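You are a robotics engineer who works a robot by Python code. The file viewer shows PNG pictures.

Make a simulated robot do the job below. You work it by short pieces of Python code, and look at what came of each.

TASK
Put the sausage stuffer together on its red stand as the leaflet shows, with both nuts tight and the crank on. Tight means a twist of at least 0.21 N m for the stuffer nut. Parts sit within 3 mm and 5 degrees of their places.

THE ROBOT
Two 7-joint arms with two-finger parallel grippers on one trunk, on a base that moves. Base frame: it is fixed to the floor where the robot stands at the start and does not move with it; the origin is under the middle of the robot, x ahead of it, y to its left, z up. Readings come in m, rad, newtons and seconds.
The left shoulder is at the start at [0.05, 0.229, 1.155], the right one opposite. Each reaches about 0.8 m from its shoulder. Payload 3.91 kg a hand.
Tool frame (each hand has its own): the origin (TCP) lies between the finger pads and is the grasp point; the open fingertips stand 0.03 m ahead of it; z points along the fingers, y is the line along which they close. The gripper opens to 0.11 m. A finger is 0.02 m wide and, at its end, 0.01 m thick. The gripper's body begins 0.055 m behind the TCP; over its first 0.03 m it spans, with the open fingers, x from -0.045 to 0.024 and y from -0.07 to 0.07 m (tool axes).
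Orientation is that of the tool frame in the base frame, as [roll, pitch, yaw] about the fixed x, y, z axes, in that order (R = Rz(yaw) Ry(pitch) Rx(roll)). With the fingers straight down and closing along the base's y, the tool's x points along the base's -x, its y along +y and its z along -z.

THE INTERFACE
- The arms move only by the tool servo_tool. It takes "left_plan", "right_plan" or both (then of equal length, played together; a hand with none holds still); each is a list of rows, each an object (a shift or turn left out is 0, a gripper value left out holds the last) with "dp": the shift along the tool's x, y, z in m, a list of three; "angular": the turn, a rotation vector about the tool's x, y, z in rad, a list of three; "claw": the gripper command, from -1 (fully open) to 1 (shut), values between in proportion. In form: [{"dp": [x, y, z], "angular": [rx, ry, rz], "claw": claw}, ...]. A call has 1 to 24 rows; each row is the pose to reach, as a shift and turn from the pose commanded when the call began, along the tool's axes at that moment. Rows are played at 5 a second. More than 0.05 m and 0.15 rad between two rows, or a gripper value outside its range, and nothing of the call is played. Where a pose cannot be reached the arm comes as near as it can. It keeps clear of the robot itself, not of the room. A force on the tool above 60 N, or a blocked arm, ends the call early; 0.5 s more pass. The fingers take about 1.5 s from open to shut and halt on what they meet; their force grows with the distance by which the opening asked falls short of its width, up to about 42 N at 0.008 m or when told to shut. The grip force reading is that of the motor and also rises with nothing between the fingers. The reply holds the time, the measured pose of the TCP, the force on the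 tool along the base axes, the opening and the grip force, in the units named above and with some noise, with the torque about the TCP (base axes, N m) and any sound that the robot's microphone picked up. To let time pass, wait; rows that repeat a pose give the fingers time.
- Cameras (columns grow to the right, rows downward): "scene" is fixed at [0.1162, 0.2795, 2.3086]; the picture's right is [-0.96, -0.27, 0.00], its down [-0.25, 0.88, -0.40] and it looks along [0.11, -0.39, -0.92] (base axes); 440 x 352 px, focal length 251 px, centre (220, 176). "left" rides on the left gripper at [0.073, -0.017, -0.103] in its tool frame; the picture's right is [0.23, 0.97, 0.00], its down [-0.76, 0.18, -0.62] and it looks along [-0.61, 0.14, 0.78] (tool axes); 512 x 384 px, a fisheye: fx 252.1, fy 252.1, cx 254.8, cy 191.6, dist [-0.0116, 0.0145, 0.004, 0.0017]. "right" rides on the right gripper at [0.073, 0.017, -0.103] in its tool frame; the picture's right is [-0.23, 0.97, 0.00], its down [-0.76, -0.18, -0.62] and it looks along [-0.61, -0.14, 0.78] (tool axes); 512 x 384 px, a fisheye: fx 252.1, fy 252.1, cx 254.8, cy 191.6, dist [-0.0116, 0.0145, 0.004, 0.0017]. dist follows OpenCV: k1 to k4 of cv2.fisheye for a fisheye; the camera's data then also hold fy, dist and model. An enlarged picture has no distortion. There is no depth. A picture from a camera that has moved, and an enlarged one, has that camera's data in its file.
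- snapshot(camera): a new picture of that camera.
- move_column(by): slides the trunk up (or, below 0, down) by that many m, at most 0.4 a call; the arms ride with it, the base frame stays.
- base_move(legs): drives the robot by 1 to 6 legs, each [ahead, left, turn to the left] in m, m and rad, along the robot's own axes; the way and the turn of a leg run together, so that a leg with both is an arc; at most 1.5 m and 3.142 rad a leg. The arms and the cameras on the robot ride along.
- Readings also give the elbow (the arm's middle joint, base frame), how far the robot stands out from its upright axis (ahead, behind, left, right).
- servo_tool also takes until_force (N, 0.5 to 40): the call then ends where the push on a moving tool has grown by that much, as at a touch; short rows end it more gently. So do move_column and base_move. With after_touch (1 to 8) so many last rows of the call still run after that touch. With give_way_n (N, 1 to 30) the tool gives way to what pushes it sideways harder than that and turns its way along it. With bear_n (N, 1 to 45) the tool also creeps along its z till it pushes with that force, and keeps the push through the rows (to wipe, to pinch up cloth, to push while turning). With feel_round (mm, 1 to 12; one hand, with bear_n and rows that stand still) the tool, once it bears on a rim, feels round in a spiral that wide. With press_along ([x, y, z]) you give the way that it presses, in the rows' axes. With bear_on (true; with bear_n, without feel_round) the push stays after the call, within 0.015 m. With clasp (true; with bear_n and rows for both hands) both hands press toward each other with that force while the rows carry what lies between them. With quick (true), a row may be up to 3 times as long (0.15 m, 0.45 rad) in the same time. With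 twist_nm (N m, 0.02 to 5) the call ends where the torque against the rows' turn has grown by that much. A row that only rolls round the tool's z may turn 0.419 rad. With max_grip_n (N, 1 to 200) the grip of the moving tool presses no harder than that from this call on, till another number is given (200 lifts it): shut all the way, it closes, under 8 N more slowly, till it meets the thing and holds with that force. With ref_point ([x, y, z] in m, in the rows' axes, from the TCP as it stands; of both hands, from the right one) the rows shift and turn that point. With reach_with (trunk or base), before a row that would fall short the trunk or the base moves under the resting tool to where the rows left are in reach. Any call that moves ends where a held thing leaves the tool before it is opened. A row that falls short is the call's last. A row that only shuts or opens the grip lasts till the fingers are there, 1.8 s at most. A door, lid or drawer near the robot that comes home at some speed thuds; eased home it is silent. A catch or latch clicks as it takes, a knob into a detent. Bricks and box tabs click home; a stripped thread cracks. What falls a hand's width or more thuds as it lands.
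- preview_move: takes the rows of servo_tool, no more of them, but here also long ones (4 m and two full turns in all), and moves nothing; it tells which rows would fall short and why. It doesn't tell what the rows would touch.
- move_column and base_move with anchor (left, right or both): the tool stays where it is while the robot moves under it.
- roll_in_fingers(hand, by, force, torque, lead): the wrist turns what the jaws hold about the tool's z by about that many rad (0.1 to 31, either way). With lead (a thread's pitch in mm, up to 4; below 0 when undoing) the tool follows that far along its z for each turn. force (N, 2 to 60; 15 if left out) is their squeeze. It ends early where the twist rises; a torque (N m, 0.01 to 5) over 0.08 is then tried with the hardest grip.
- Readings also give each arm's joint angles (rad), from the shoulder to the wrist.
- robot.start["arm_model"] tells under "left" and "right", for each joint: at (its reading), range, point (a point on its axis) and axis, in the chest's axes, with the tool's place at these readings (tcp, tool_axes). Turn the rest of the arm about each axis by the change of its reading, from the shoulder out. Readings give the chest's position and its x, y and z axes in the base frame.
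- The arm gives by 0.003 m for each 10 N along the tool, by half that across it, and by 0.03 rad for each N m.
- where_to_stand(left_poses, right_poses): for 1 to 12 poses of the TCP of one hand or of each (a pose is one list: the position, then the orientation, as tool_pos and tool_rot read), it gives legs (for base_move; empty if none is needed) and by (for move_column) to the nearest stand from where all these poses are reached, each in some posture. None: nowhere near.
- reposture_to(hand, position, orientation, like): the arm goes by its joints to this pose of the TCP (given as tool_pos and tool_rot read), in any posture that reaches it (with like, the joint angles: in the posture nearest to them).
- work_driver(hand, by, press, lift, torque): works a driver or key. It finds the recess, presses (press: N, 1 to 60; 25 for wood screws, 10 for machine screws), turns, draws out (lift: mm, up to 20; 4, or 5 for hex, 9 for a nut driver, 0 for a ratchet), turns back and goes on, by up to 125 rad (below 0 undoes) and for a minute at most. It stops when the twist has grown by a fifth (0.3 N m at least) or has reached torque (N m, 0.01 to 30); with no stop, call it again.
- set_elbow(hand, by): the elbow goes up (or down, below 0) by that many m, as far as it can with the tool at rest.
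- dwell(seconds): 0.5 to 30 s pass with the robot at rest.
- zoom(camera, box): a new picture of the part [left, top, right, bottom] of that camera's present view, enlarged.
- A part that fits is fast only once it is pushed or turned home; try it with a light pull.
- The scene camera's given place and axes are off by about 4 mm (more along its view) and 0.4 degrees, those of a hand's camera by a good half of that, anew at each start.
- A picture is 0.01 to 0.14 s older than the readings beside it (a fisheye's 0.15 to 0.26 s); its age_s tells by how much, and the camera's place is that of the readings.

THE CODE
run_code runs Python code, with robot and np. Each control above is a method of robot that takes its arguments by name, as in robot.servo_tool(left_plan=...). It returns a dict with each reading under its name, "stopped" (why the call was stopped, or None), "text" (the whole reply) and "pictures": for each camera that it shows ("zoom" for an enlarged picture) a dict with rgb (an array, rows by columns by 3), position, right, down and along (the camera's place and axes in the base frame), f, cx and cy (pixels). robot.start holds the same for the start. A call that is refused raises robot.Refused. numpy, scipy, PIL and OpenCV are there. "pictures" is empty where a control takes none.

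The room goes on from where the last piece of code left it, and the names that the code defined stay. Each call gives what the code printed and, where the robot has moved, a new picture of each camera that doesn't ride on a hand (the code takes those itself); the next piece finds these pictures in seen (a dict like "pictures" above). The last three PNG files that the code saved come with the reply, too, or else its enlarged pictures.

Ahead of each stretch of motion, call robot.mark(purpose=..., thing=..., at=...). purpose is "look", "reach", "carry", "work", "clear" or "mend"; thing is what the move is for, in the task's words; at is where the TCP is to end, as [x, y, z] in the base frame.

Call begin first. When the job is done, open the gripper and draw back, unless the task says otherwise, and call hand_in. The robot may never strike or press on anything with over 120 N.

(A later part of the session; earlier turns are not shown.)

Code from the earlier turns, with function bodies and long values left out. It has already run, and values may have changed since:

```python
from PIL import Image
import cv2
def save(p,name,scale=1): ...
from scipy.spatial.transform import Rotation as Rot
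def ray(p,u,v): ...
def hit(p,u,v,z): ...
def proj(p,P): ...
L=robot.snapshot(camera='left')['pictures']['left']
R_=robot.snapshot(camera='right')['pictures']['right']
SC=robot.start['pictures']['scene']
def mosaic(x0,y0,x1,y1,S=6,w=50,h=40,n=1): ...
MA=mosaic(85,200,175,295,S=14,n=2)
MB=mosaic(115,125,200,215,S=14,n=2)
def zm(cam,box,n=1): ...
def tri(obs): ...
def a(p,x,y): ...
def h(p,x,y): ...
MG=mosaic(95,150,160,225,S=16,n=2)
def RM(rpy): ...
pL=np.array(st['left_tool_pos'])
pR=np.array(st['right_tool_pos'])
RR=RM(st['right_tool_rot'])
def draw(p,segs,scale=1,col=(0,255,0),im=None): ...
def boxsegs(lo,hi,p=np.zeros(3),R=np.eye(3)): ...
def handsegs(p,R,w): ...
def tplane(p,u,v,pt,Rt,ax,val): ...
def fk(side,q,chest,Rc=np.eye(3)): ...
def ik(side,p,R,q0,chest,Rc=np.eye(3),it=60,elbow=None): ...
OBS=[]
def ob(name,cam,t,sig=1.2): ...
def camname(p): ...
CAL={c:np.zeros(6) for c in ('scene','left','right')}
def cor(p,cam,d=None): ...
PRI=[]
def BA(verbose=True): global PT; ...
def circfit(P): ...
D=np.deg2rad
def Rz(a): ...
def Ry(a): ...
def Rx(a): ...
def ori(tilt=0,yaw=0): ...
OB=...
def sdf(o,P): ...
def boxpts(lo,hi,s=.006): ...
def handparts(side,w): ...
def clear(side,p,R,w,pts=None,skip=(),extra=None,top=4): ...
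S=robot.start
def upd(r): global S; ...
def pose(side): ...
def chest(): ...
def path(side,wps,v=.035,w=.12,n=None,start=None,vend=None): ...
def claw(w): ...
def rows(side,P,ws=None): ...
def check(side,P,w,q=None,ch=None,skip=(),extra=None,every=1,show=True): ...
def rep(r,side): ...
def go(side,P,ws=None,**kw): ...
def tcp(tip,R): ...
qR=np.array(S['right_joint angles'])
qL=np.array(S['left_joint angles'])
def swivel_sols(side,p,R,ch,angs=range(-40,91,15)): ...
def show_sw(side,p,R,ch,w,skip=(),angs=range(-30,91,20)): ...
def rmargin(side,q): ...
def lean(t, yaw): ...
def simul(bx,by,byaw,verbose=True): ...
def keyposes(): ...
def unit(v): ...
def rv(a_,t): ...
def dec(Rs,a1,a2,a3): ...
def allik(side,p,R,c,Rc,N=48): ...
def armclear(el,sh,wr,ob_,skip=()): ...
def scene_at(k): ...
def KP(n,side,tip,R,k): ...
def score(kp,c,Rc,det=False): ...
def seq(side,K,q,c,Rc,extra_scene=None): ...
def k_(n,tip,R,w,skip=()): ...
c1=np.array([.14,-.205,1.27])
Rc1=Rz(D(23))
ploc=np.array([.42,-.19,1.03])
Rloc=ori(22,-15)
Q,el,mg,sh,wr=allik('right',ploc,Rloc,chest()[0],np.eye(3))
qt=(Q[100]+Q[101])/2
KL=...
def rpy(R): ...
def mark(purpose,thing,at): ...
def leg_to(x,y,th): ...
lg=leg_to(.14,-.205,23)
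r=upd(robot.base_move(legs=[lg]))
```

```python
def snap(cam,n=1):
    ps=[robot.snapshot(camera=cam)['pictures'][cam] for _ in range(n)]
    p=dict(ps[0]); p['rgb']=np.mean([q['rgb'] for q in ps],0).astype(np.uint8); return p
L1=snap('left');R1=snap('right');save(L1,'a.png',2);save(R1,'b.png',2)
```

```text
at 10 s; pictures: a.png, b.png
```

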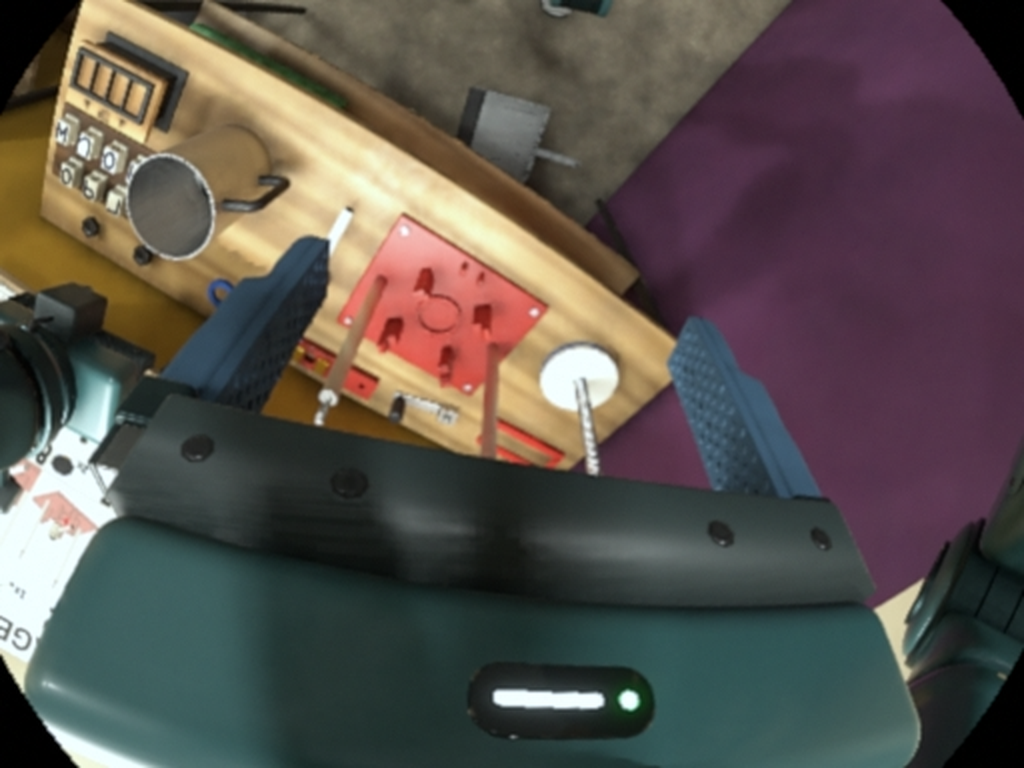

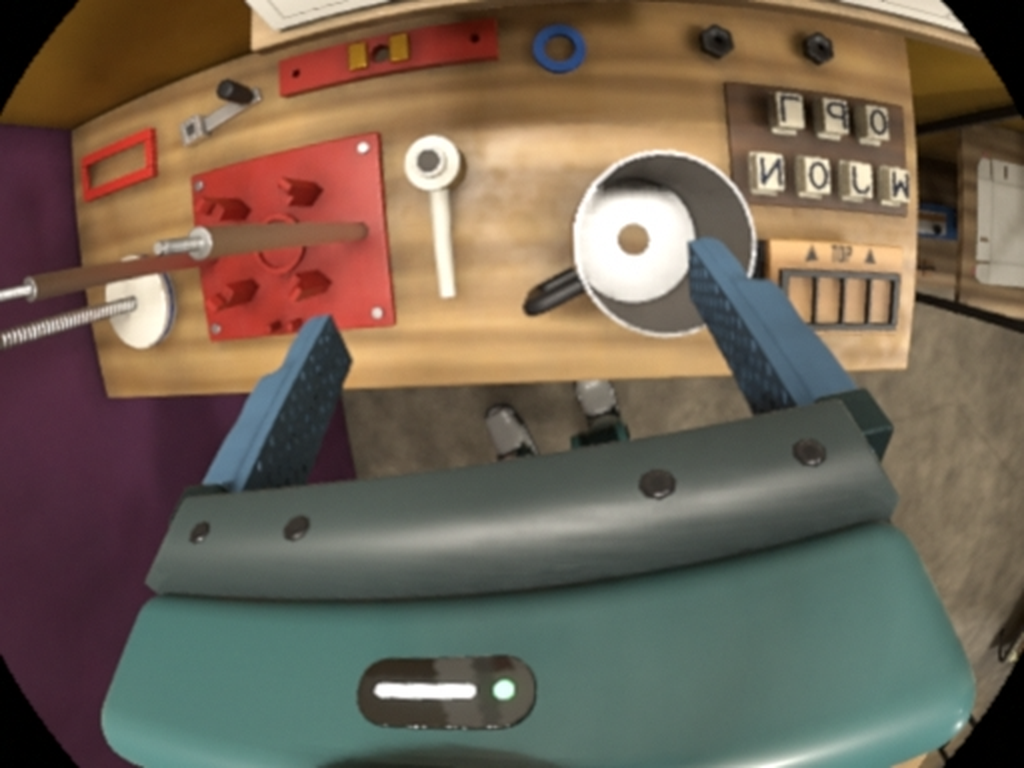

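```python
def view(cam,P,half,N=512,n=1,base=None,up=None):
    """enlarged, re-centred pinhole view of world point P; half = half width in m at P"""
    P=np.array(P,float)
    b=base if base is not None else (SC if cam=='scene' else robot.snapshot(camera=cam)['pictures'][cam])
    o=np.array(b['position']);al=unit(P-o);dist=np.linalg.norm(P-o)
    dn=np.array(b['down']) if up is None else -np.array(up,float)
    rt=unit(np.cross(dn,al));dn=np.cross(al,rt)
    f=N/2*dist/half
    cs=np.array([P+half*(rt*i+dn*j) for i in(-1,0,1) for j in(-1,0,1)]);uv=proj(b,cs)
    Wd,Hd=(440,352) if cam=='scene' else (512,384)
    box=[float(max(0,uv[:,0].min())),float(max(0,uv[:,1].min())),float(min(Wd,uv[:,0].max()+1)),float(min(Hd,uv[:,1].max()+1))]
    z=zm(cam,[int(box[0]),int(box[1]),int(np.ceil(box[2])),int(np.ceil(box[3]))],n)
    U,V=np.meshgrid(np.arange(N),np.arange(N));d=((U-(N-1)/2)/f)[...,None]*rt+((V-(N-1)/2)/f)[...,None]*dn+al
    Z=d@z['along'];off=.5 if cam=='scene' else OFF
    mx=z['f']*(d@z['right'])/Z+z['cx']-off;my=z['f']*(d@z['down'])/Z+z['cy']-off
    rgb=cv2.remap(z['rgb'],mx.astype(np.float32),my.astype(np.float32),cv2.INTER_CUBIC)
    return dict(rgb=rgb,position=np.array(z['position']),right=rt,down=dn,along=al,f=f,cx=(N-1)/2,cy=(N-1)/2,cam=cam,B=np.array([z['right'],z['down'],z['along']]).T)
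OFF=.5
def cor(p,cam=None,d=None):
    cam=p.get('cam',cam);d=CAL[cam] if d is None else d
    B=p['B'] if 'B' in p else np.array([p['right'],p['down'],p['along']]).T
    M=B@Rot.from_rotvec(d[:3]).as_matrix()@np.linalg.inv(B)
    q=dict(p);q['position']=np.array(p['position'])+B@d[3:]
    for k in('right','down','along'): q[k]=M@p[k]
    return q
def obv(name,v,u,w,sig=1.2):
    d=v['B'].T@ray(v,u,w)
    OBS.append((name,v['cam'],dict(position=v['position'],right=v['B'][:,0],down=v['B'][:,1],along=v['B'][:,2],f=1.,cx=0.,cy=0.),d[0]/d[2],d[1]/d[2],sig))
def tile(ims,name,cols=3):
    ims=[i['rgb'] if isinstance(i,dict) else i for i in ims]
    while len(ims)%cols: ims.append(np.zeros_like(ims[0]))
    Image.fromarray(np.vstack([np.hstack(ims[i:i+cols]) for i in range(0,len(ims),cols)])).save(name)
def circ(c,r,n=72,ax=None):
    t=np.linspace(0,2*np.pi,n+1);X=np.c_[np.cos(t),np.sin(t),0*t]*r
    if ax is not None: X=Rot.align_vectors([ax],[[0,0,1]])[0].apply(X)
    return np.array(c)+X
def cross3(c,s=.001): c=np.array(c);return [[c-e*s,c+e*s] for e in np.eye(3)[:2]]
tg={'FL':PT['FL'],'FR':PT['FR'],'BL':PT['BL'],'BR':PT['BR'],'Rstud':np.array([.6467,-.0352,1.0837]),'barL':np.array([.8192,.0257,.816]),'barR':np.array([.8215,-.1545,.816]),'nut1':np.array([.8152,-.3755,.822]),'nut2':np.array([.8221,-.4842,.822]),'hub':np.array([.7874,.1637,.824]),'noztop':PT['noztop'],'gasket':np.array([.808,-.2301,.808])}
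VR1={k:view('right',P,.03,400,base=R1) for k,P in tg.items()}
tile([draw(cor(v),cross3(tg[k])) for k,v in VR1.items()],'a.png',4)
VL1={k:view('left',P,.03,400,base=L1) for k,P in tg.items()}
tile([draw(cor(v),cross3(tg[k])) for k,v in VL1.items()],'b.png',4)
```

```text
at 10 s; pictures: a.png, b.png
```

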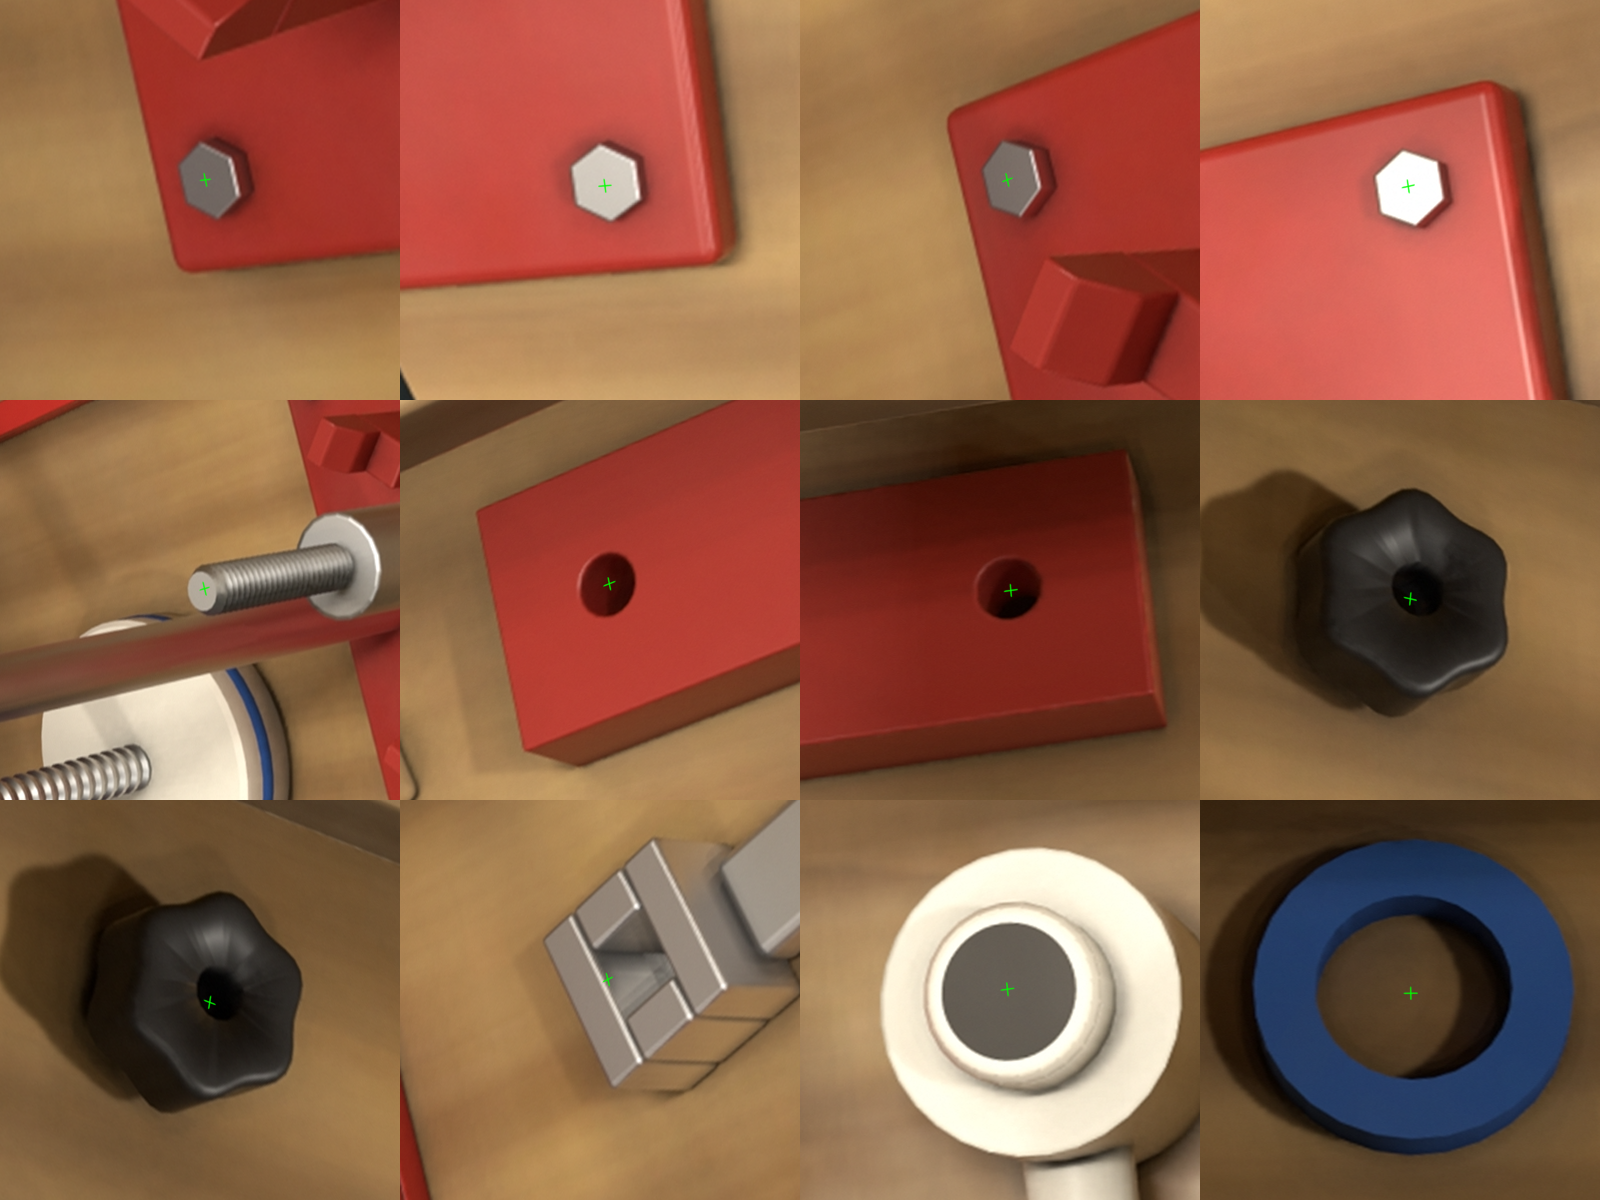

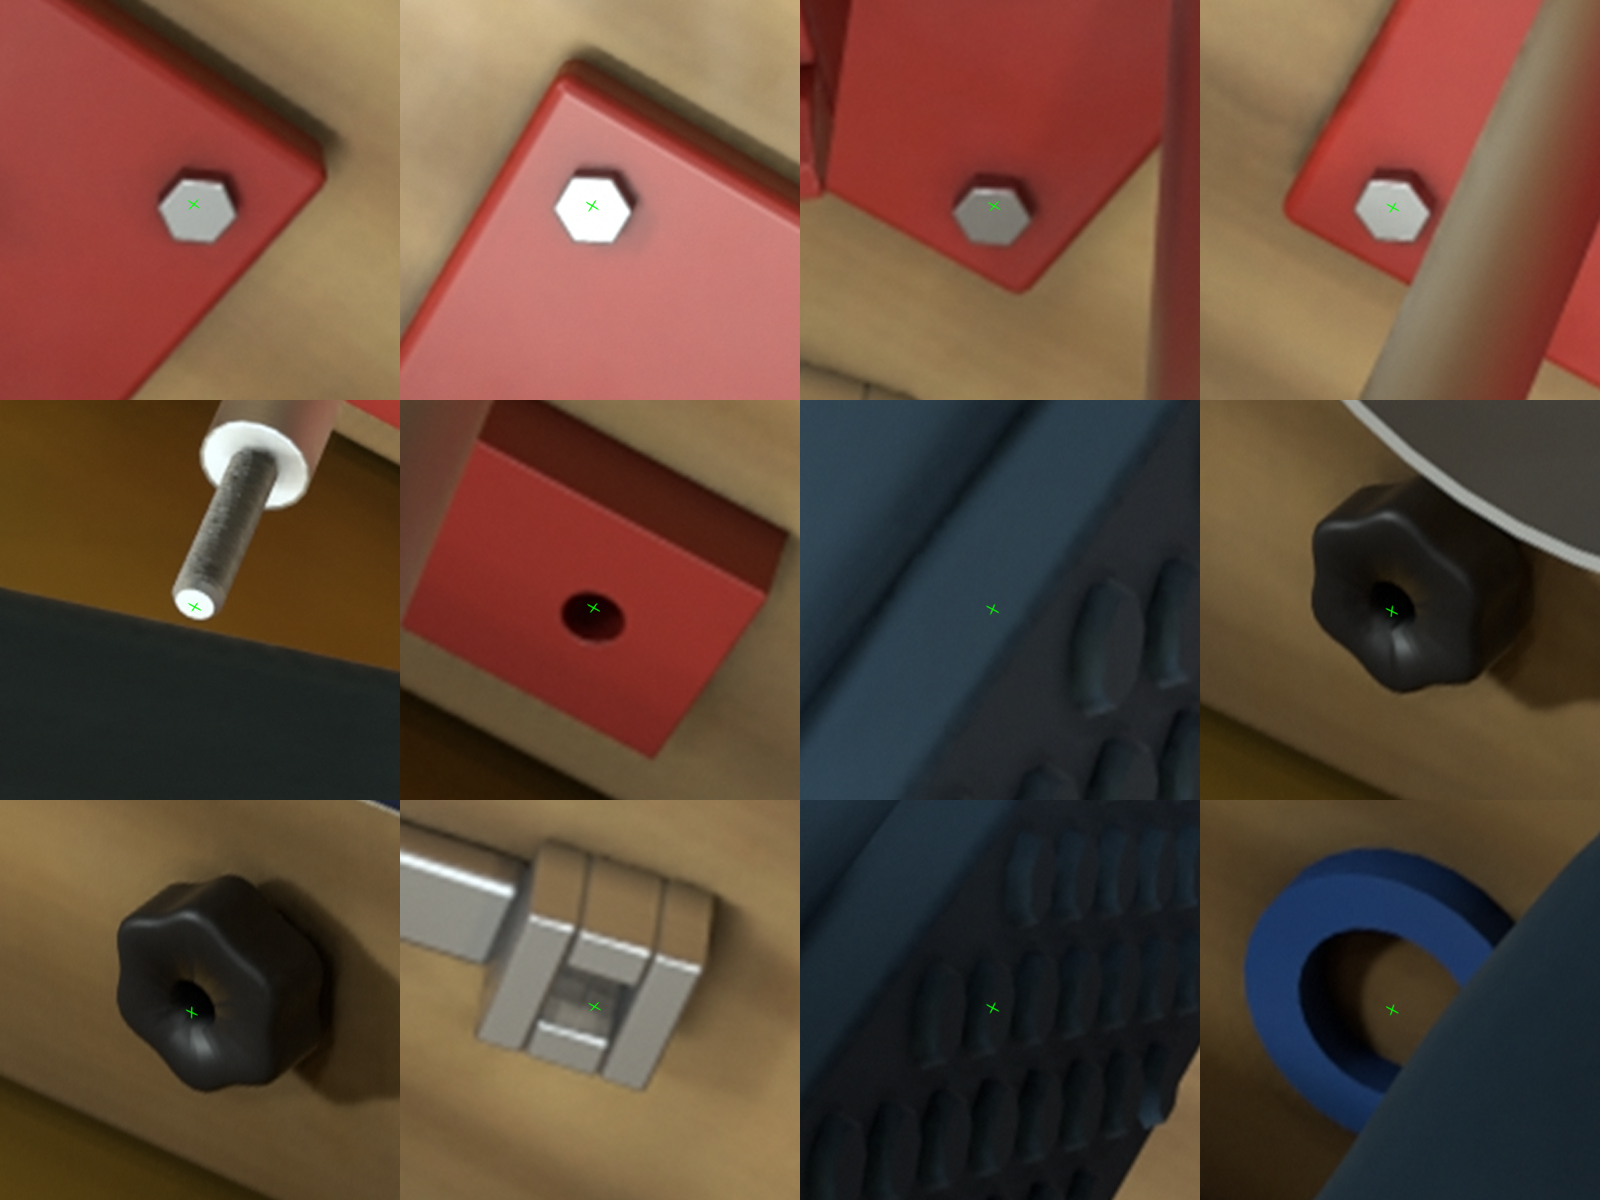

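```python
for k,(u,v) in dict(FL=(210,180),FR=(207,182),BL=(212,178),BR=(210,187),Rstud=(203,192),barL=(208,184),barR=(208,188),nut1=(217,188),nut2=(220,193),hub=(234.5,163.7),noztop=(209,191),gasket=(214,188.5)).items(): obv(k,VR1[k],u,v,1.0)
obv('Rsh',VR1['Rstud'],339,165);obv('nozsh',VR1['noztop'],231,202)
for k,(u,v) in dict(FL=(198,210),FR=(193,210),BL=(192,216),BR=(192,210),Rstud=(194,204),barL=(194,217),nut1=(192,204),nut2=(193,203),hub=(187.7,203.2)).items(): obv(k,VL1[k],u,v,1.0)
obv('Rsh',VL1['Rstud'],254,64)
for k,t in dict(Rstud=(MG,689,692),Rsh=(MG,718,725),barL=(MG,419,961),barR=(MG,603,540),nut1=(MB,441,411),nut2=(MB,512,221),hub=(MA,431,462),gasket=(MG,714,391)).items(): ob(k,'scene',t,.6)
PRI.append(lambda P,C:np.r_[(P['Rstud']-P['Rsh'])[:2],P['Rstud'][2]-P['Lstud'][2],P['Rsh'][2]-P['Lsh'][2],P['barL'][2]-P['barR'][2],P['nut1'][2]-P['nut2'][2],(P['noztop']-P['nozsh'])[:2]]/3e-4)
BA()
Vs=[view('left',[.646,.055,.84],.095,768,base=L1),view('right',[.646,.055,.84],.095,768,base=R1)]
tile(Vs,'a.png',2)
Vb=[view('right',[.82,-.065,.82],.05,512,base=R1),view('left',[.82,-.065,.82],.05,512,base=L1),view('right',[.625,-.289,.87],.09,512,base=R1),view('left',[.79,.125,.825],.07,512,base=L1),view('right',[.79,.125,.825],.07,512,base=R1),view('left',[.61,-.27,.88],.11,512,base=L1)]
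tile(Vb,'b.png',3)
```

```text
scene [ 4.4293 -1.0057  3.6996  1.4049  0.6929  1.0396]
left [ 2.6562 -0.2213  0.5177  0.9174  0.1679  0.9811]
right [-1.9858 -2.4556 -4.7471  0.8592  0.5661 -0.7102]
BL [0.7249 0.1573 0.8154] [0.3 0.7 0.2 0.8]
BR [ 0.7276 -0.0434  0.8153] [0.2 0.1 0.2 0.2]
FL [0.5644 0.1549 0.8153] [0.2 0.4 0.4 0.5 0.2 0.8]
FR [ 0.5669 -0.0456  0.8153] [0.5 1.1 0.2 0.3]
Lsh [0.6447 0.1454 1.0511] [0.2 0.8]
Lstud [0.6446 0.1454 1.0834] [1.  0.2]
Rsh [ 0.6466 -0.035   1.0511] [0.5 0.7 0.5]
Rstud [ 0.6465 -0.035   1.0835] [0.5 0.6 0.4]
barL [0.8195 0.026  0.8163] [0.1 0.2 0.1]
barR [ 0.822  -0.1543  0.8163] [0.1 0.2]
dust [0.3865 0.1093 0.0297] [0.5 0.5]
dust2 [ 0.4669 -0.0895 -0.0114] [0.1 0.1]
gasket [ 0.8097 -0.2308  0.806 ] [0.  0.1]
handleBot [ 0.5959 -0.2337  0.843 ] [0.1 0.1]
handleTop [ 0.5978 -0.2341  0.9301] [0.4 0.3]
hub [0.7904 0.1637 0.8182] [0.5 0.9 0.3]
leafcorner [ 0.7568 -0.5158  1.0525] [0.3 0.3]
leafshelf [ 0.7527 -0.538   1.0453] [0.4 0.3]
nozsh [ 0.6997 -0.1159  0.8417] [0.3 0.2 0.1]
noztip [ 0.5792 -0.1185  0.8232] [0.4 0.4]
noztop [ 0.6997 -0.1159  0.8553] [0.5 0.2 0.2]
nut1 [ 0.8198 -0.379   0.8154] [0.4 0.5 0.6]
nut2 [ 0.8268 -0.4893  0.8154] [0.5 0.1 1. ]
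pegL [0.5642 0.0671 0.8352] [0.1 1.1 1.1]
pegR [0.564  0.0417 0.8358] [0.1 0.9 1. ]
pistonbase [0.6091 0.2734 0.8275] [0.5 0.5 1.1]
plateFL [0.5497 0.1676 0.8113] [0.4 1.2 2.2]
ring [0.6475 0.055  0.8156] [0. 0.]
shelfc [0.4954 0.3785 0.5235] [0.6 0.7]
spindle_sh [0.6092 0.2733 1.0188] [1.  0.5]
tablecorner [0.48   0.4001 0.8024] [0.8 1.2]
tablecornerB [0.8579 0.4078 0.8024] [0.1 0.1]
at 10 s; pictures: a.png, b.png
```

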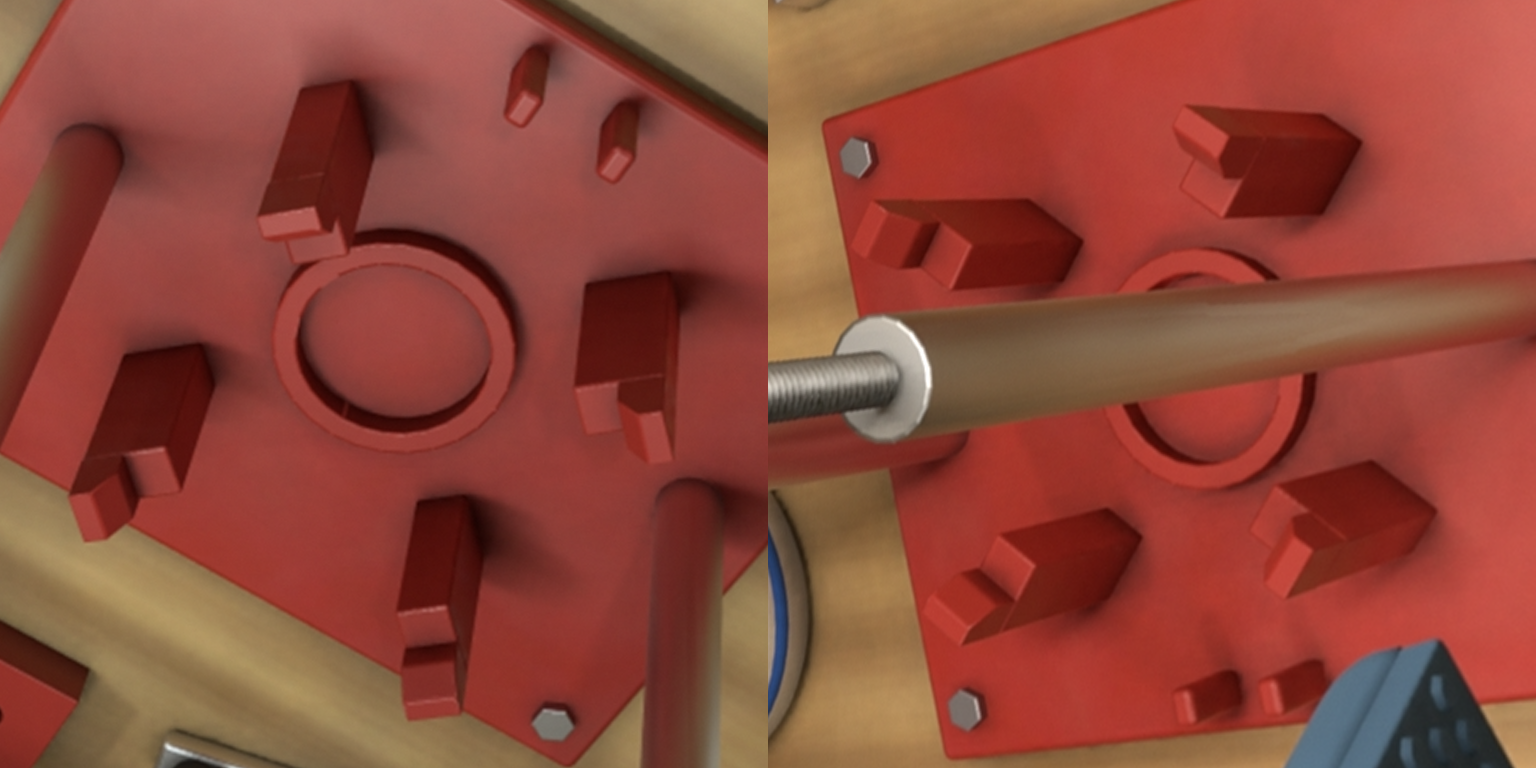

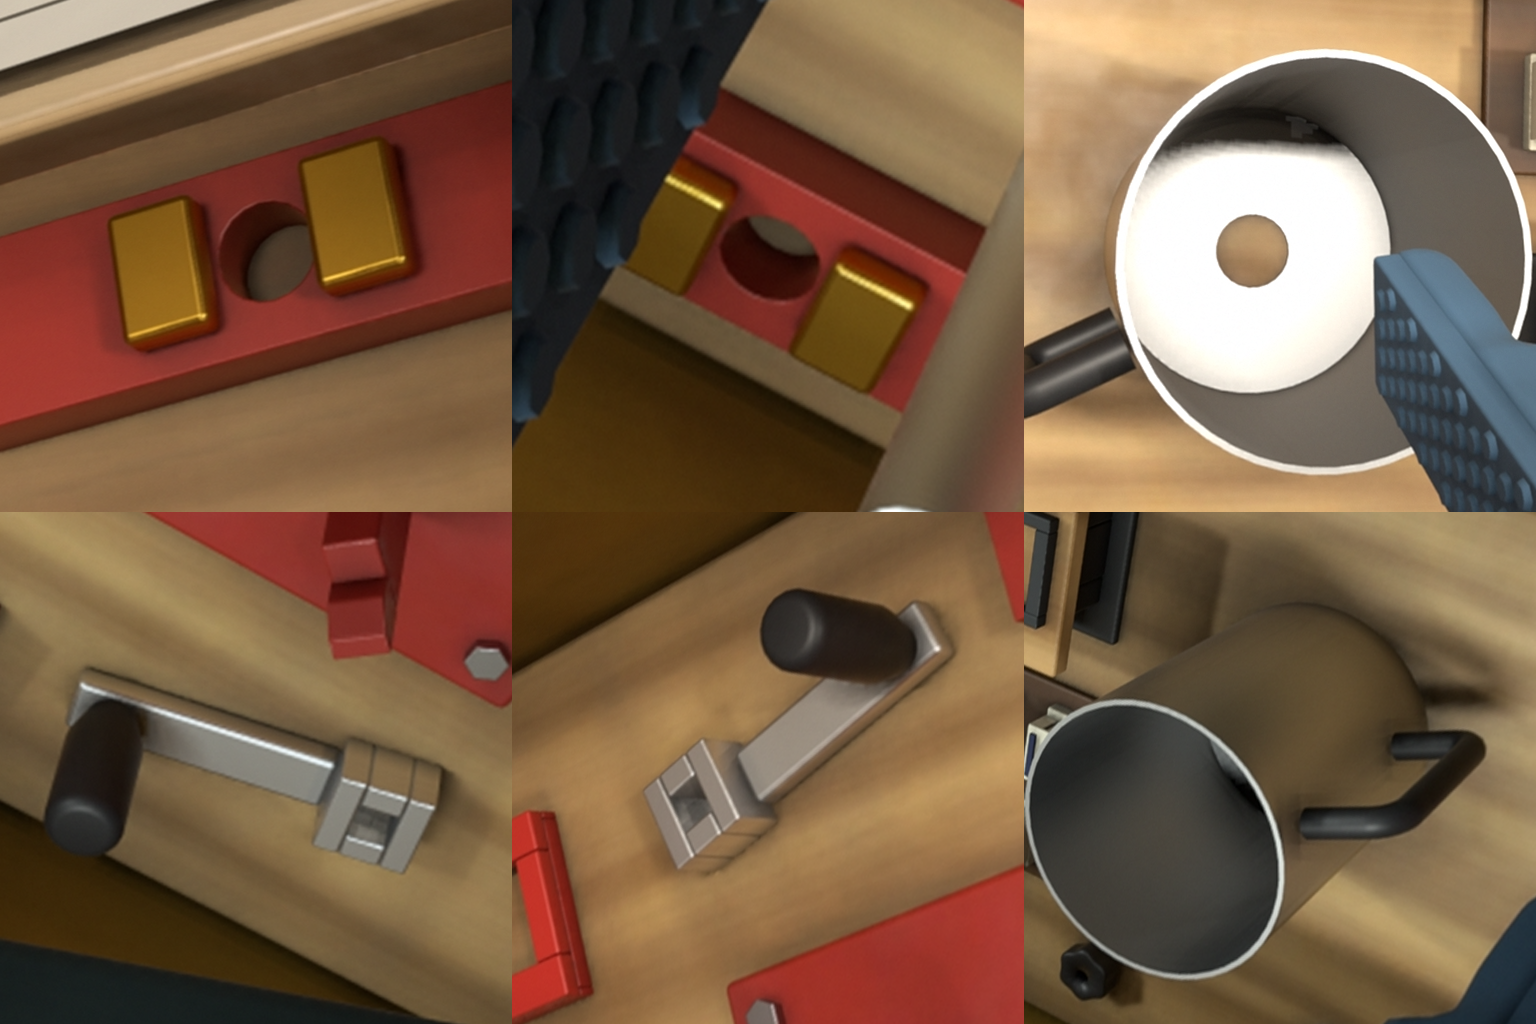

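```python
c0,c1_=cor(Vs[0]),cor(Vs[1])
for a_,b_ in [((165,448),(413,186)),((182,490),(457,217)),((165,448),(457,217)),((182,490),(413,186)),((88,541),(420,106)),((72,497),(420,106)),((106,538),(406,127)),((124,456),(470,180)),((138,497),(470,180))]:
    X,r=tri([(c0,*a_),(c1_,*b_)]);print(a_,b_,X,r,np.linalg.norm(X[:2]-[.6458,.0555]))
CS=np.array([.6458,.0555]);TZ=.800;YAW=.7
OB['table']=('b',[.48,-.61,.77],[.86,.405,TZ]);OB['plate']=('b',[.55,-.06,TZ],[.743,.17,.811])
NZ=np.array([.6997,-.1159]);Rn=ori(25,1.25)
pg=tcp([NZ[0]+.0037,NZ[1],.826],Rn)
PR=path('right',[(pg-Rn[:,2]*.11,Rn),(pg,Rn)],n=16)
wsR=list(np.interp(range(16),[0,6],[.11,.068]))
check('right',PR,wsR,ch=chest()[0]) if False else None
def check(side,P,w,q=None,skip=(),extra=None,every=1):
    q=np.array(S[side+'_joint angles']) if q is None else q;c,Rc=chest()
    for i,(p,R) in enumerate(P):
        q,e,pts=ik(side,p,R,q,c,Rc)
        if i%every==0 or i==len(P)-1: print(i,np.round(p,3),'e%.0f m%.2f j%d'%((e*1000,)+rmargin(side,q)),'elb',np.round(pts[3],2),clear(side,p,R,w[i] if hasattr(w,'__len__') else w,pts,skip,extra,3))
    return q
check('right',PR,wsR,every=2)
PL=path('left',[([.49,.17,1.19],ori(0,215))],n=16)
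check('left',PL,.11,every=3)
print(robot.preview_move(left_plan=rows('left',PL),right_plan=rows('right',PR,wsR))['text'])
```

```text
(165, 448) (413, 186) [0.6839 0.0205 0.8604] [5.4 5.4] 0.051695151968081075
(182, 490) (457, 217) [0.6804 0.0202 0.8635] [6.1 6.1] 0.04944526510670121
(165, 448) (457, 217) [0.6777 0.0156 0.8618] [0.6 0.6] 0.05111459828820545
(182, 490) (413, 186) [0.6871 0.0257 0.8609] [0.1 0.1] 0.05093104473722493
(88, 541) (420, 106) [0.702  0.0108 0.8773] [0.6 0.6] 0.0718126416468155
(72, 497) (420, 106) [0.6988 0.006  0.8761] [5. 5.] 0.07252859716963349
(106, 538) (406, 127) [0.6979 0.0141 0.8787] [0.2 0.2] 0.06653123521783524
(124, 456) (470, 180) [0.6846 0.0086 0.8642] [0. 0.] 0.06090639624411976
(138, 497) (470, 180) [0.6871 0.0125 0.8666] [5.3 5.3] 0.059642242832047575
0 [ 0.601 -0.199  1.137] e0 m0.32 j4 elb [ 0.56 -0.51  1.3 ] [(92, 'cam', 'leaf'), (103, 'finger', 'studR'), (111, 'finger', 'postR')]
2 [ 0.606 -0.172  1.099] e0 m0.38 j4 elb [ 0.58 -0.48  1.29] [(76, 'finger', 'postR'), (78, 'finger', 'studR'), (89, 'cam', 'leaf')]
4 [ 0.614 -0.148  1.059] e0 m0.47 j4 elb [ 0.58 -0.45  1.27] [(52, 'finger', 'postR'), (56, 'finger', 'studR'), (74, 'body', 'studR')]
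6 [ 0.624 -0.13   1.018] e0 m0.54 j6 elb [ 0.59 -0.43  1.25] [(36, 'finger', 'postR'), (42, 'finger', 'studR'), (44, 'body', 'studR')]
8 [ 0.636 -0.119  0.978] e0 m0.61 j6 elb [ 0.59 -0.41  1.23] [(23, 'body', 'postR'), (23, 'finger', 'postR'), (28, 'body', 'studR')]
10 [ 0.65  -0.117  0.937] e0 m0.60 j5 elb [ 0.58 -0.4   1.21] [(17, 'body', 'postR'), (21, 'finger', 'postR'), (23, 'body', 'studR')]
12 [ 0.668 -0.116  0.896] e0 m0.56 j5 elb [ 0.58 -0.39  1.19] [(17, 'body', 'postR'), (21, 'finger', 'postR'), (23, 'body', 'studR')]
14 [ 0.687 -0.116  0.859] e0 m0.54 j5 elb [ 0.57 -0.38  1.17] [(17, 'body', 'postR'), (20, 'cam', 'shelf'), (21, 'finger', 'plate')]
15 [ 0.691 -0.116  0.853] e0 m0.54 j5 elb [ 0.57 -0.38  1.17] [(16, 'finger', 'plate'), (18, 'body', 'postR'), (22, 'finger', 'postR')]
0 [ 0.376 -0.025  1.286] e0 m0.02 j6 elb [0.31 0.24 1.35] [(97, 'elbow', 'wallL'), (117, 'upper', 'wallL'), (125, 'fore', 'wallL')]
3 [0.399 0.015 1.266] e0 m0.02 j6 elb [0.29 0.26 1.33] [(72, 'elbow', 'wallL'), (92, 'upper', 'wallL'), (100, 'fore', 'wallL')]
6 [0.424 0.057 1.246] e0 m0.02 j6 elb [0.27 0.28 1.31] [(54, 'elbow', 'wallL'), (74, 'upper', 'wallL'), (82, 'fore', 'wallL')]
9 [0.448 0.099 1.225] e0 m0.03 j6 elb [0.25 0.29 1.29] [(42, 'elbow', 'wallL'), (62, 'upper', 'wallL'), (70, 'fore', 'wallL')]
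12 [0.473 0.141 1.204] e0 m0.06 j6 elb [0.24 0.3  1.28] [(35, 'elbow', 'wallL'), (55, 'upper', 'wallL'), (63, 'fore', 'wallL')]
15 [0.49 0.17 1.19] e0 m0.08 j6 elb [0.24 0.3  1.28] [(33, 'elbow', 'wallL'), (53, 'upper', 'wallL'), (61, 'fore', 'wallL')]
every row is in reach
at 10 s; pictures: scene
```

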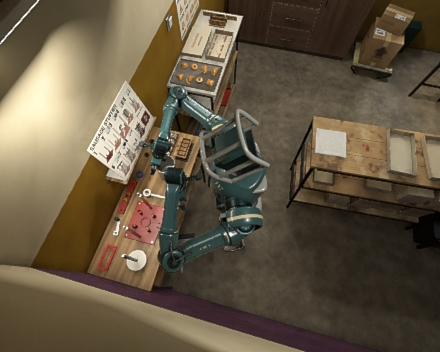

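```python
for i,(sx,sy) in enumerate([(1,1),(1,-1),(-1,1),(-1,-1)]):
    OB[f'sup{i}']=('c',CS+np.array([sx,sy])*.041,.009,TZ,.862);OB[f'supb{i}']=('c',CS+np.array([sx,sy])*.048,.008,TZ,.879)
def extra_text(r):
    ex=[l for l in r['text'].split('\n') if not any(l.startswith(k) for k in ('time','left_','right_','trunk travel','robot x','stands out','chest ','at '))]
    if ex: print('  >>',ex)
def go2(PL,wl,PR,wr,**kw):
    r=upd(robot.servo_tool(left_plan=rows('left',PL,wl),right_plan=rows('right',PR,wr),**kw));rep(r,'left');rep(r,'right');extra_text(r);return r
PR=path('right',[(pg-Rn[:,2]*.11,Rn),(pg-Rn[:,2]*.05,Rn)],n=12)
PL=path('left',[([.46,.12,1.20],ori(0,212))],n=12)
mark('reach','nozzle elbow',pg)
go2(PL,list(np.linspace(.105,.05,12)),PR,list(np.interp(range(12),[0,6],[.105,.068])))
R2=snap('right')
p,R=pose('right');print(p-(pg-Rn[:,2]*.05))
v=view('right',[.69,-.116,.845],.05,768,base=R2)
tile([draw(cor(v),[circ([*NZ,.8417],.0242),circ([*NZ,.8553],.013)]+handsegs(p,R,S['right_width'])[:24]),cv2.resize(R2['rgb'],(1024,768))],'a.png',2)
```

```text
t 12.5 stopped None pos [0.4613 0.1191 1.199 ] rot [3.135, 0.002, -2.583] F [-0.5, -0.3, 0.6] T [0.0, -0.02, 0.04] w 0.0502 grip 0.0 elb [0.2317, 0.3003, 1.3323] q [1.824, 0.742, -1.503, 1.859, -1.321, 1.749, -1.855] chest [0.141, -0.2014, 1.2715]
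t 12.5 stopped None pos [ 0.6698 -0.1189  0.8984] rot [3.14, -0.437, 0.026] F [0.1, 0.2, 0.6] T [0.02, -0.01, 0.0] w 0.0678 grip 0.2 elb [0.5789, -0.3985, 1.1853] q [1.281, 0.485, -1.82, 1.578, -2.313, 1.236, 1.733] chest [0.141, -0.2014, 1.2715]
  >> ["left joints allow a turn about the tool's z of: [1.047, -5.236]", "right joints allow a turn about the tool's z of: [1.745, -5.061]"]
[ 0.0002 -0.0023 -0.0001]
at 12 s; pictures: scene, a.png
```

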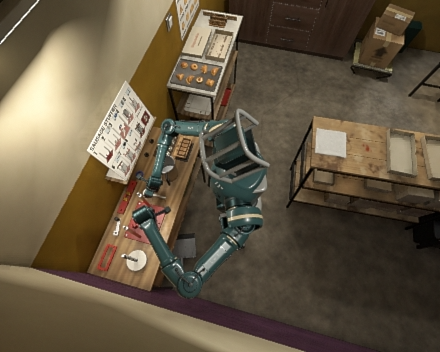

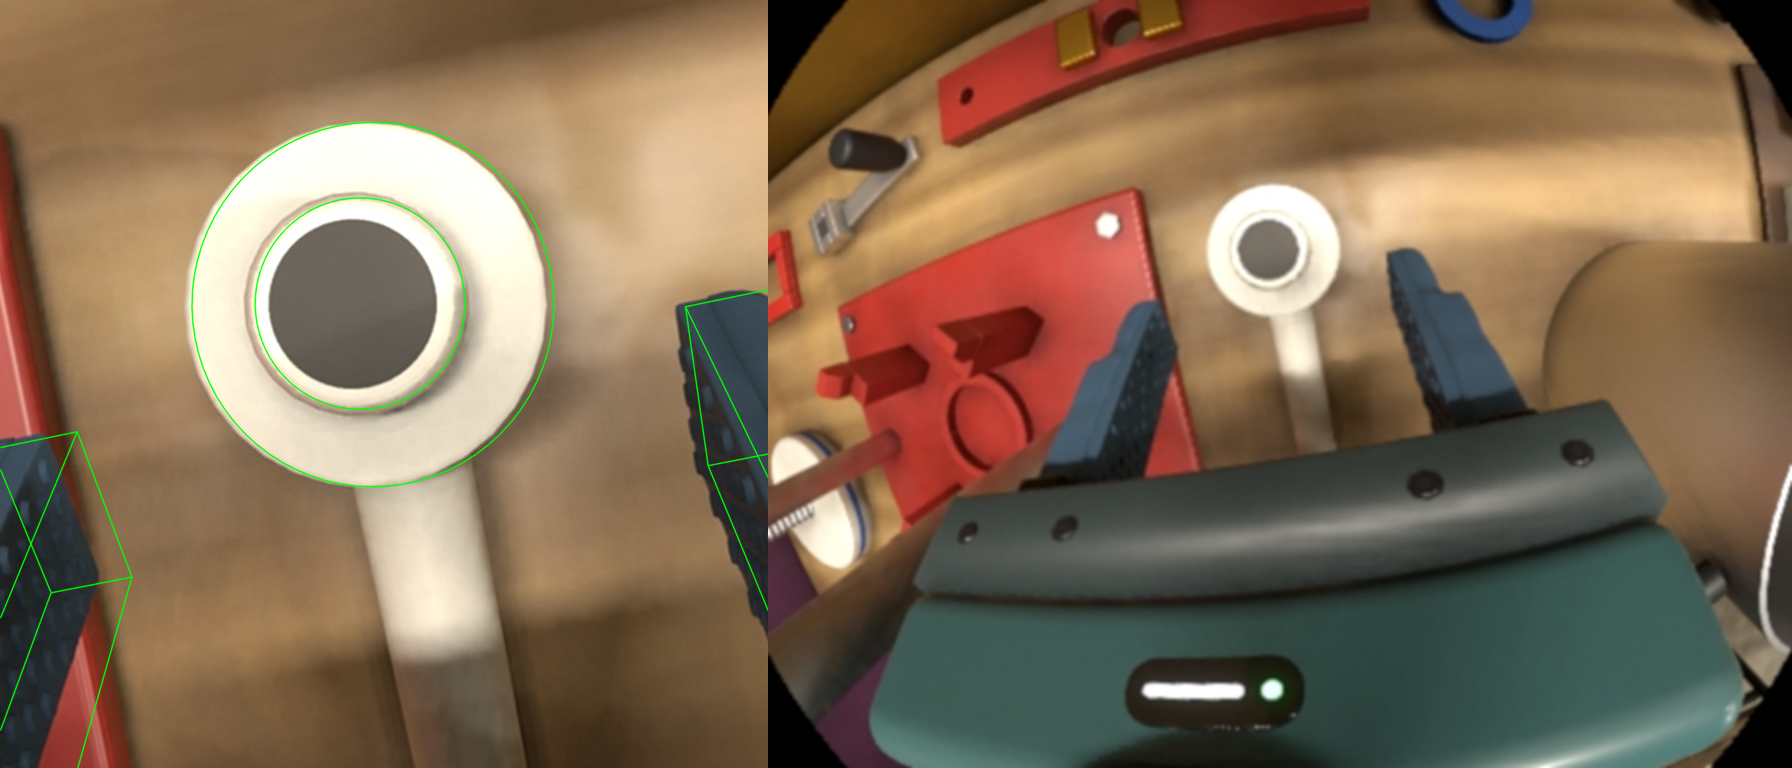

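```python
r=robot.snapshot(camera='right');print(r['text']);print(list(r.keys()))
pc=r['pictures']['right'];print(pc['position'],R2['position'],p+R@[.073,.017,-.103])
B0=RR.T@np.array([R_['right'],R_['down'],R_['along']]).T;o0=RR.T@(R_['position']-pR);print(o0,B0)
```

```text
taken
['stopped', 'text', 'taken', 'pictures']
[ 0.6941 -0.1332  1.0236] [ 0.6941 -0.1332  1.0236] [ 0.6928 -0.1351  1.0226]
[ 0.0729  0.0169 -0.1026] [[-0.2261 -0.7613 -0.6077]
 [ 0.9741 -0.1775 -0.14  ]
 [-0.0013 -0.6237  0.7818]]
at 12 s; pictures: none, as the robot has not moved
```

```python
def mount(side):
    g=1 if side=='right' else -1;a_=D(13.115);ce=.7824;se=np.sqrt(1-ce**2)
    rt=np.array([-g*np.sin(a_),np.cos(a_),0]);al=np.array([-se*np.cos(a_),-g*se*np.sin(a_),ce]);return np.array([rt,np.cross(al,rt),al]).T,np.array([.0730,g*.0170,-.1031])
def toolpose(pc,side):
    B0,o0=mount(side);R=Rot.from_matrix(np.array([pc['right'],pc['down'],pc['along']]).T@B0.T).as_matrix();return np.array(pc['position'])-R@o0,R
for pc,s_,ref in((L,'left',pL),(R_,'right',pR),(L1,'left',[0.3725,-0.0308,1.289]),(R1,'right',[0.6006,-0.2052,1.1448]),(R2,'right',pg-Rn[:,2]*.05)):
    p,R=toolpose(pc,s_);print((p-ref)*1000,np.round(rpy(R),4))
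def sync(side):
    global S
    pc=robot.snapshot(camera=side)['pictures'][side];p,R=toolpose(pc,side);S=dict(S);S[side+'_tool_pos']=p;S[side+'_tool_rot']=rpy(R);return pc
R2=sync('right');L2=sync('left')
obv('noztop',v,353,304,1.5);obv('nozsh',v,367,303,1.5)
V2={k:view('right',PT[k],.02,400,base=R2) for k in('BR','BL','barL')};V2['ring']=view('right',[*CS,.816],.04,400,base=R2)
tile([draw(cor(x),cross3(PT[k]) if k!='ring' else [circ([*CS,.816],.025),circ([*CS,.816],.031)]) for k,x in V2.items()],'a.png',4)
```

```text
[0.7857 0.3403 0.5965] [ 3.1413 -0.0001 -3.1414]
[ 0.2388  0.0628 -0.3828] [ 3.1412  0.0003 -3.1414]
[ 0.6185 -0.014   0.8406] [-3.1394  0.0024 -2.7232]
[1.2316 1.2811 0.6271] [-3.1402 -0.3825  0.1564]
[ 1.5181 -0.1223  0.801 ] [ 3.1413 -0.4363  0.0234]
at 12 s; pictures: a.png
```

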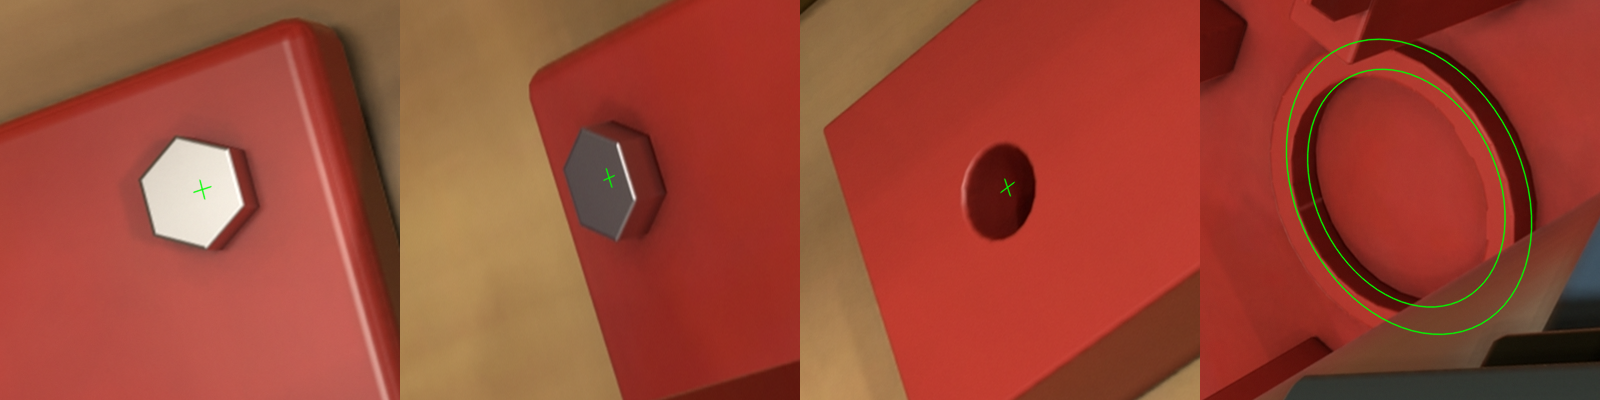

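```python
obv('BR',V2['BR'],192,193,1.5);obv('BL',V2['BL'],199,184,1.5);obv('barL',V2['barL'],198,191,1.5);obv('ring',V2['ring'],190,193,2);obv('ring',Vs[0],395,347.5)
BA()
```

```text
scene [ 4.5353 -1.2353  3.5927  1.8823  0.6785  1.747 ]
left [ 2.0619  0.0504  0.3055  0.5877 -0.3237  0.7996]
right [-2.4672 -3.983  -5.8627  1.9813  0.6114 -0.7682]
BL [0.7243 0.1571 0.8162] [0.3 1.  0.3 0.9 1.1]
BR [ 0.7271 -0.0435  0.8162] [0.2 0.4 0.6 0.4 0.7]
FL [0.5639 0.1544 0.8161] [0.3 0.5 0.1 0.9 0.1 0.7]
FR [ 0.5666 -0.0459  0.816 ] [0.4 1.4 0.6 0.4]
Lsh [0.6442 0.1451 1.051 ] [0.3 0.7]
Lstud [0.6442 0.1451 1.0833] [0.8 0.3]
Rsh [ 0.6463 -0.0354  1.051 ] [0.4 0.5 0.4]
Rstud [ 0.6462 -0.0353  1.0834] [0.5 0.3 0.3]
barL [0.8188 0.0258 0.8173] [0.7 0.1 0.2 0.5]
barR [ 0.8213 -0.1546  0.8173] [0.1 0.2]
dust [0.3875 0.1095 0.0234] [0.4 0.4]
dust2 [ 0.4684 -0.0903 -0.0177] [0. 0.]
gasket [ 0.8093 -0.231   0.8062] [0.  0.1]
handleBot [ 0.5953 -0.2336  0.8441] [0.1 0.1]
handleTop [ 0.5971 -0.2339  0.9312] [0.5 0.4]
hub [0.7899 0.1633 0.8189] [0.5 0.9 0.4]
leafcorner [ 0.7565 -0.5158  1.0526] [0.3 0.3]
leafshelf [ 0.7524 -0.538   1.0454] [0.4 0.3]
nozsh [ 0.6996 -0.1162  0.8416] [0.2 0.5 0.5 0.7]
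noztip [ 0.5788 -0.1186  0.824 ] [0.4 0.3]
noztop [ 0.6995 -0.1161  0.8554] [0.4 0.4 0.6 0.4]
nut1 [ 0.8192 -0.3788  0.8161] [0.3 0.4 0.6]
nut2 [ 0.8261 -0.4888  0.8161] [0.4 0.1 0.7]
pegL [0.5639 0.0668 0.8353] [0.1 1.  1.1]
pegR [0.5637 0.0414 0.836 ] [0.  0.9 1. ]
pistonbase [0.6089 0.2731 0.8274] [0.5 0.5 0.9]
plateFL [0.5496 0.1673 0.8112] [0.4 1.1 2.3]
ring [0.6456 0.0555 0.8187] [0.6 1.3 0.2 0.8]
shelfc [0.4965 0.3798 0.5202] [0.6 0.6]
spindle_sh [0.609  0.273  1.0184] [1.1 0.5]
tablecorner [0.48   0.3997 0.8016] [0.9 1.3]
tablecornerB [0.8579 0.4075 0.8016] [0.1 0.1]
at 12 s; pictures: none, as the robot has not moved
```

```python
CS=np.array([.6455,.0554]);NZ=np.array([.6995,-.1161])
pg=tcp([NZ[0]+.0037,NZ[1],.826],Rn)
PR=path('right',[(pg,Rn)],n=5);PR+=[PR[-1]]*2
PL=path('left',[([.49,.17,1.19],ori(0,215))],n=7)
go2(PL,.04,PR,[.066]*4+[.06,.06,0],max_grip_n=28)
R3=sync('right');p,R=pose('right');print((p-pg)*1000,rpy(R))
v=view('right',[.69,-.116,.845],.05,768,base=R3)
tile([draw(cor(v),[circ([*NZ,.8417],.0242),circ([*NZ,.8553],.013)]+handsegs(p,R,S['right_width'])[:24]),cv2.resize(R3['rgb'],(1024,768))],'a.png',2)
```

```text
t 14.4 stopped None pos [0.489  0.1698 1.1892] rot [-3.137, -0.003, -2.528] F [0.0, 0.4, -0.4] T [0.01, 0.0, 0.02] w 0.0399 grip 0.2 elb [0.2273, 0.3052, 1.3245] q [1.784, 0.761, -1.52, 1.693, -1.388, 1.744, -1.991] chest [0.1417, -0.2019, 1.2719]
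t 14.4 stopped None pos [ 0.6899 -0.1178  0.8522] rot [3.139, -0.435, 0.026] F [-0.2, -0.7, 0.8] T [0.01, 0.03, 0.02] w 0.0472 grip 21.5 elb [0.5703, -0.3832, 1.1639] q [1.21, 0.422, -1.848, 1.386, -2.334, 1.114, 1.688] chest [0.1417, -0.2019, 1.2719]
  >> ["left joints allow a turn about the tool's z of: [0.873, -5.061]", "right joints allow a turn about the tool's z of: [1.745, -4.887]"]
[ 0.5326 -1.0122 -0.8726] [3.137663765546604, -0.43334706609089757, 0.02521906144405861]
at 14 s; pictures: scene, a.png
```

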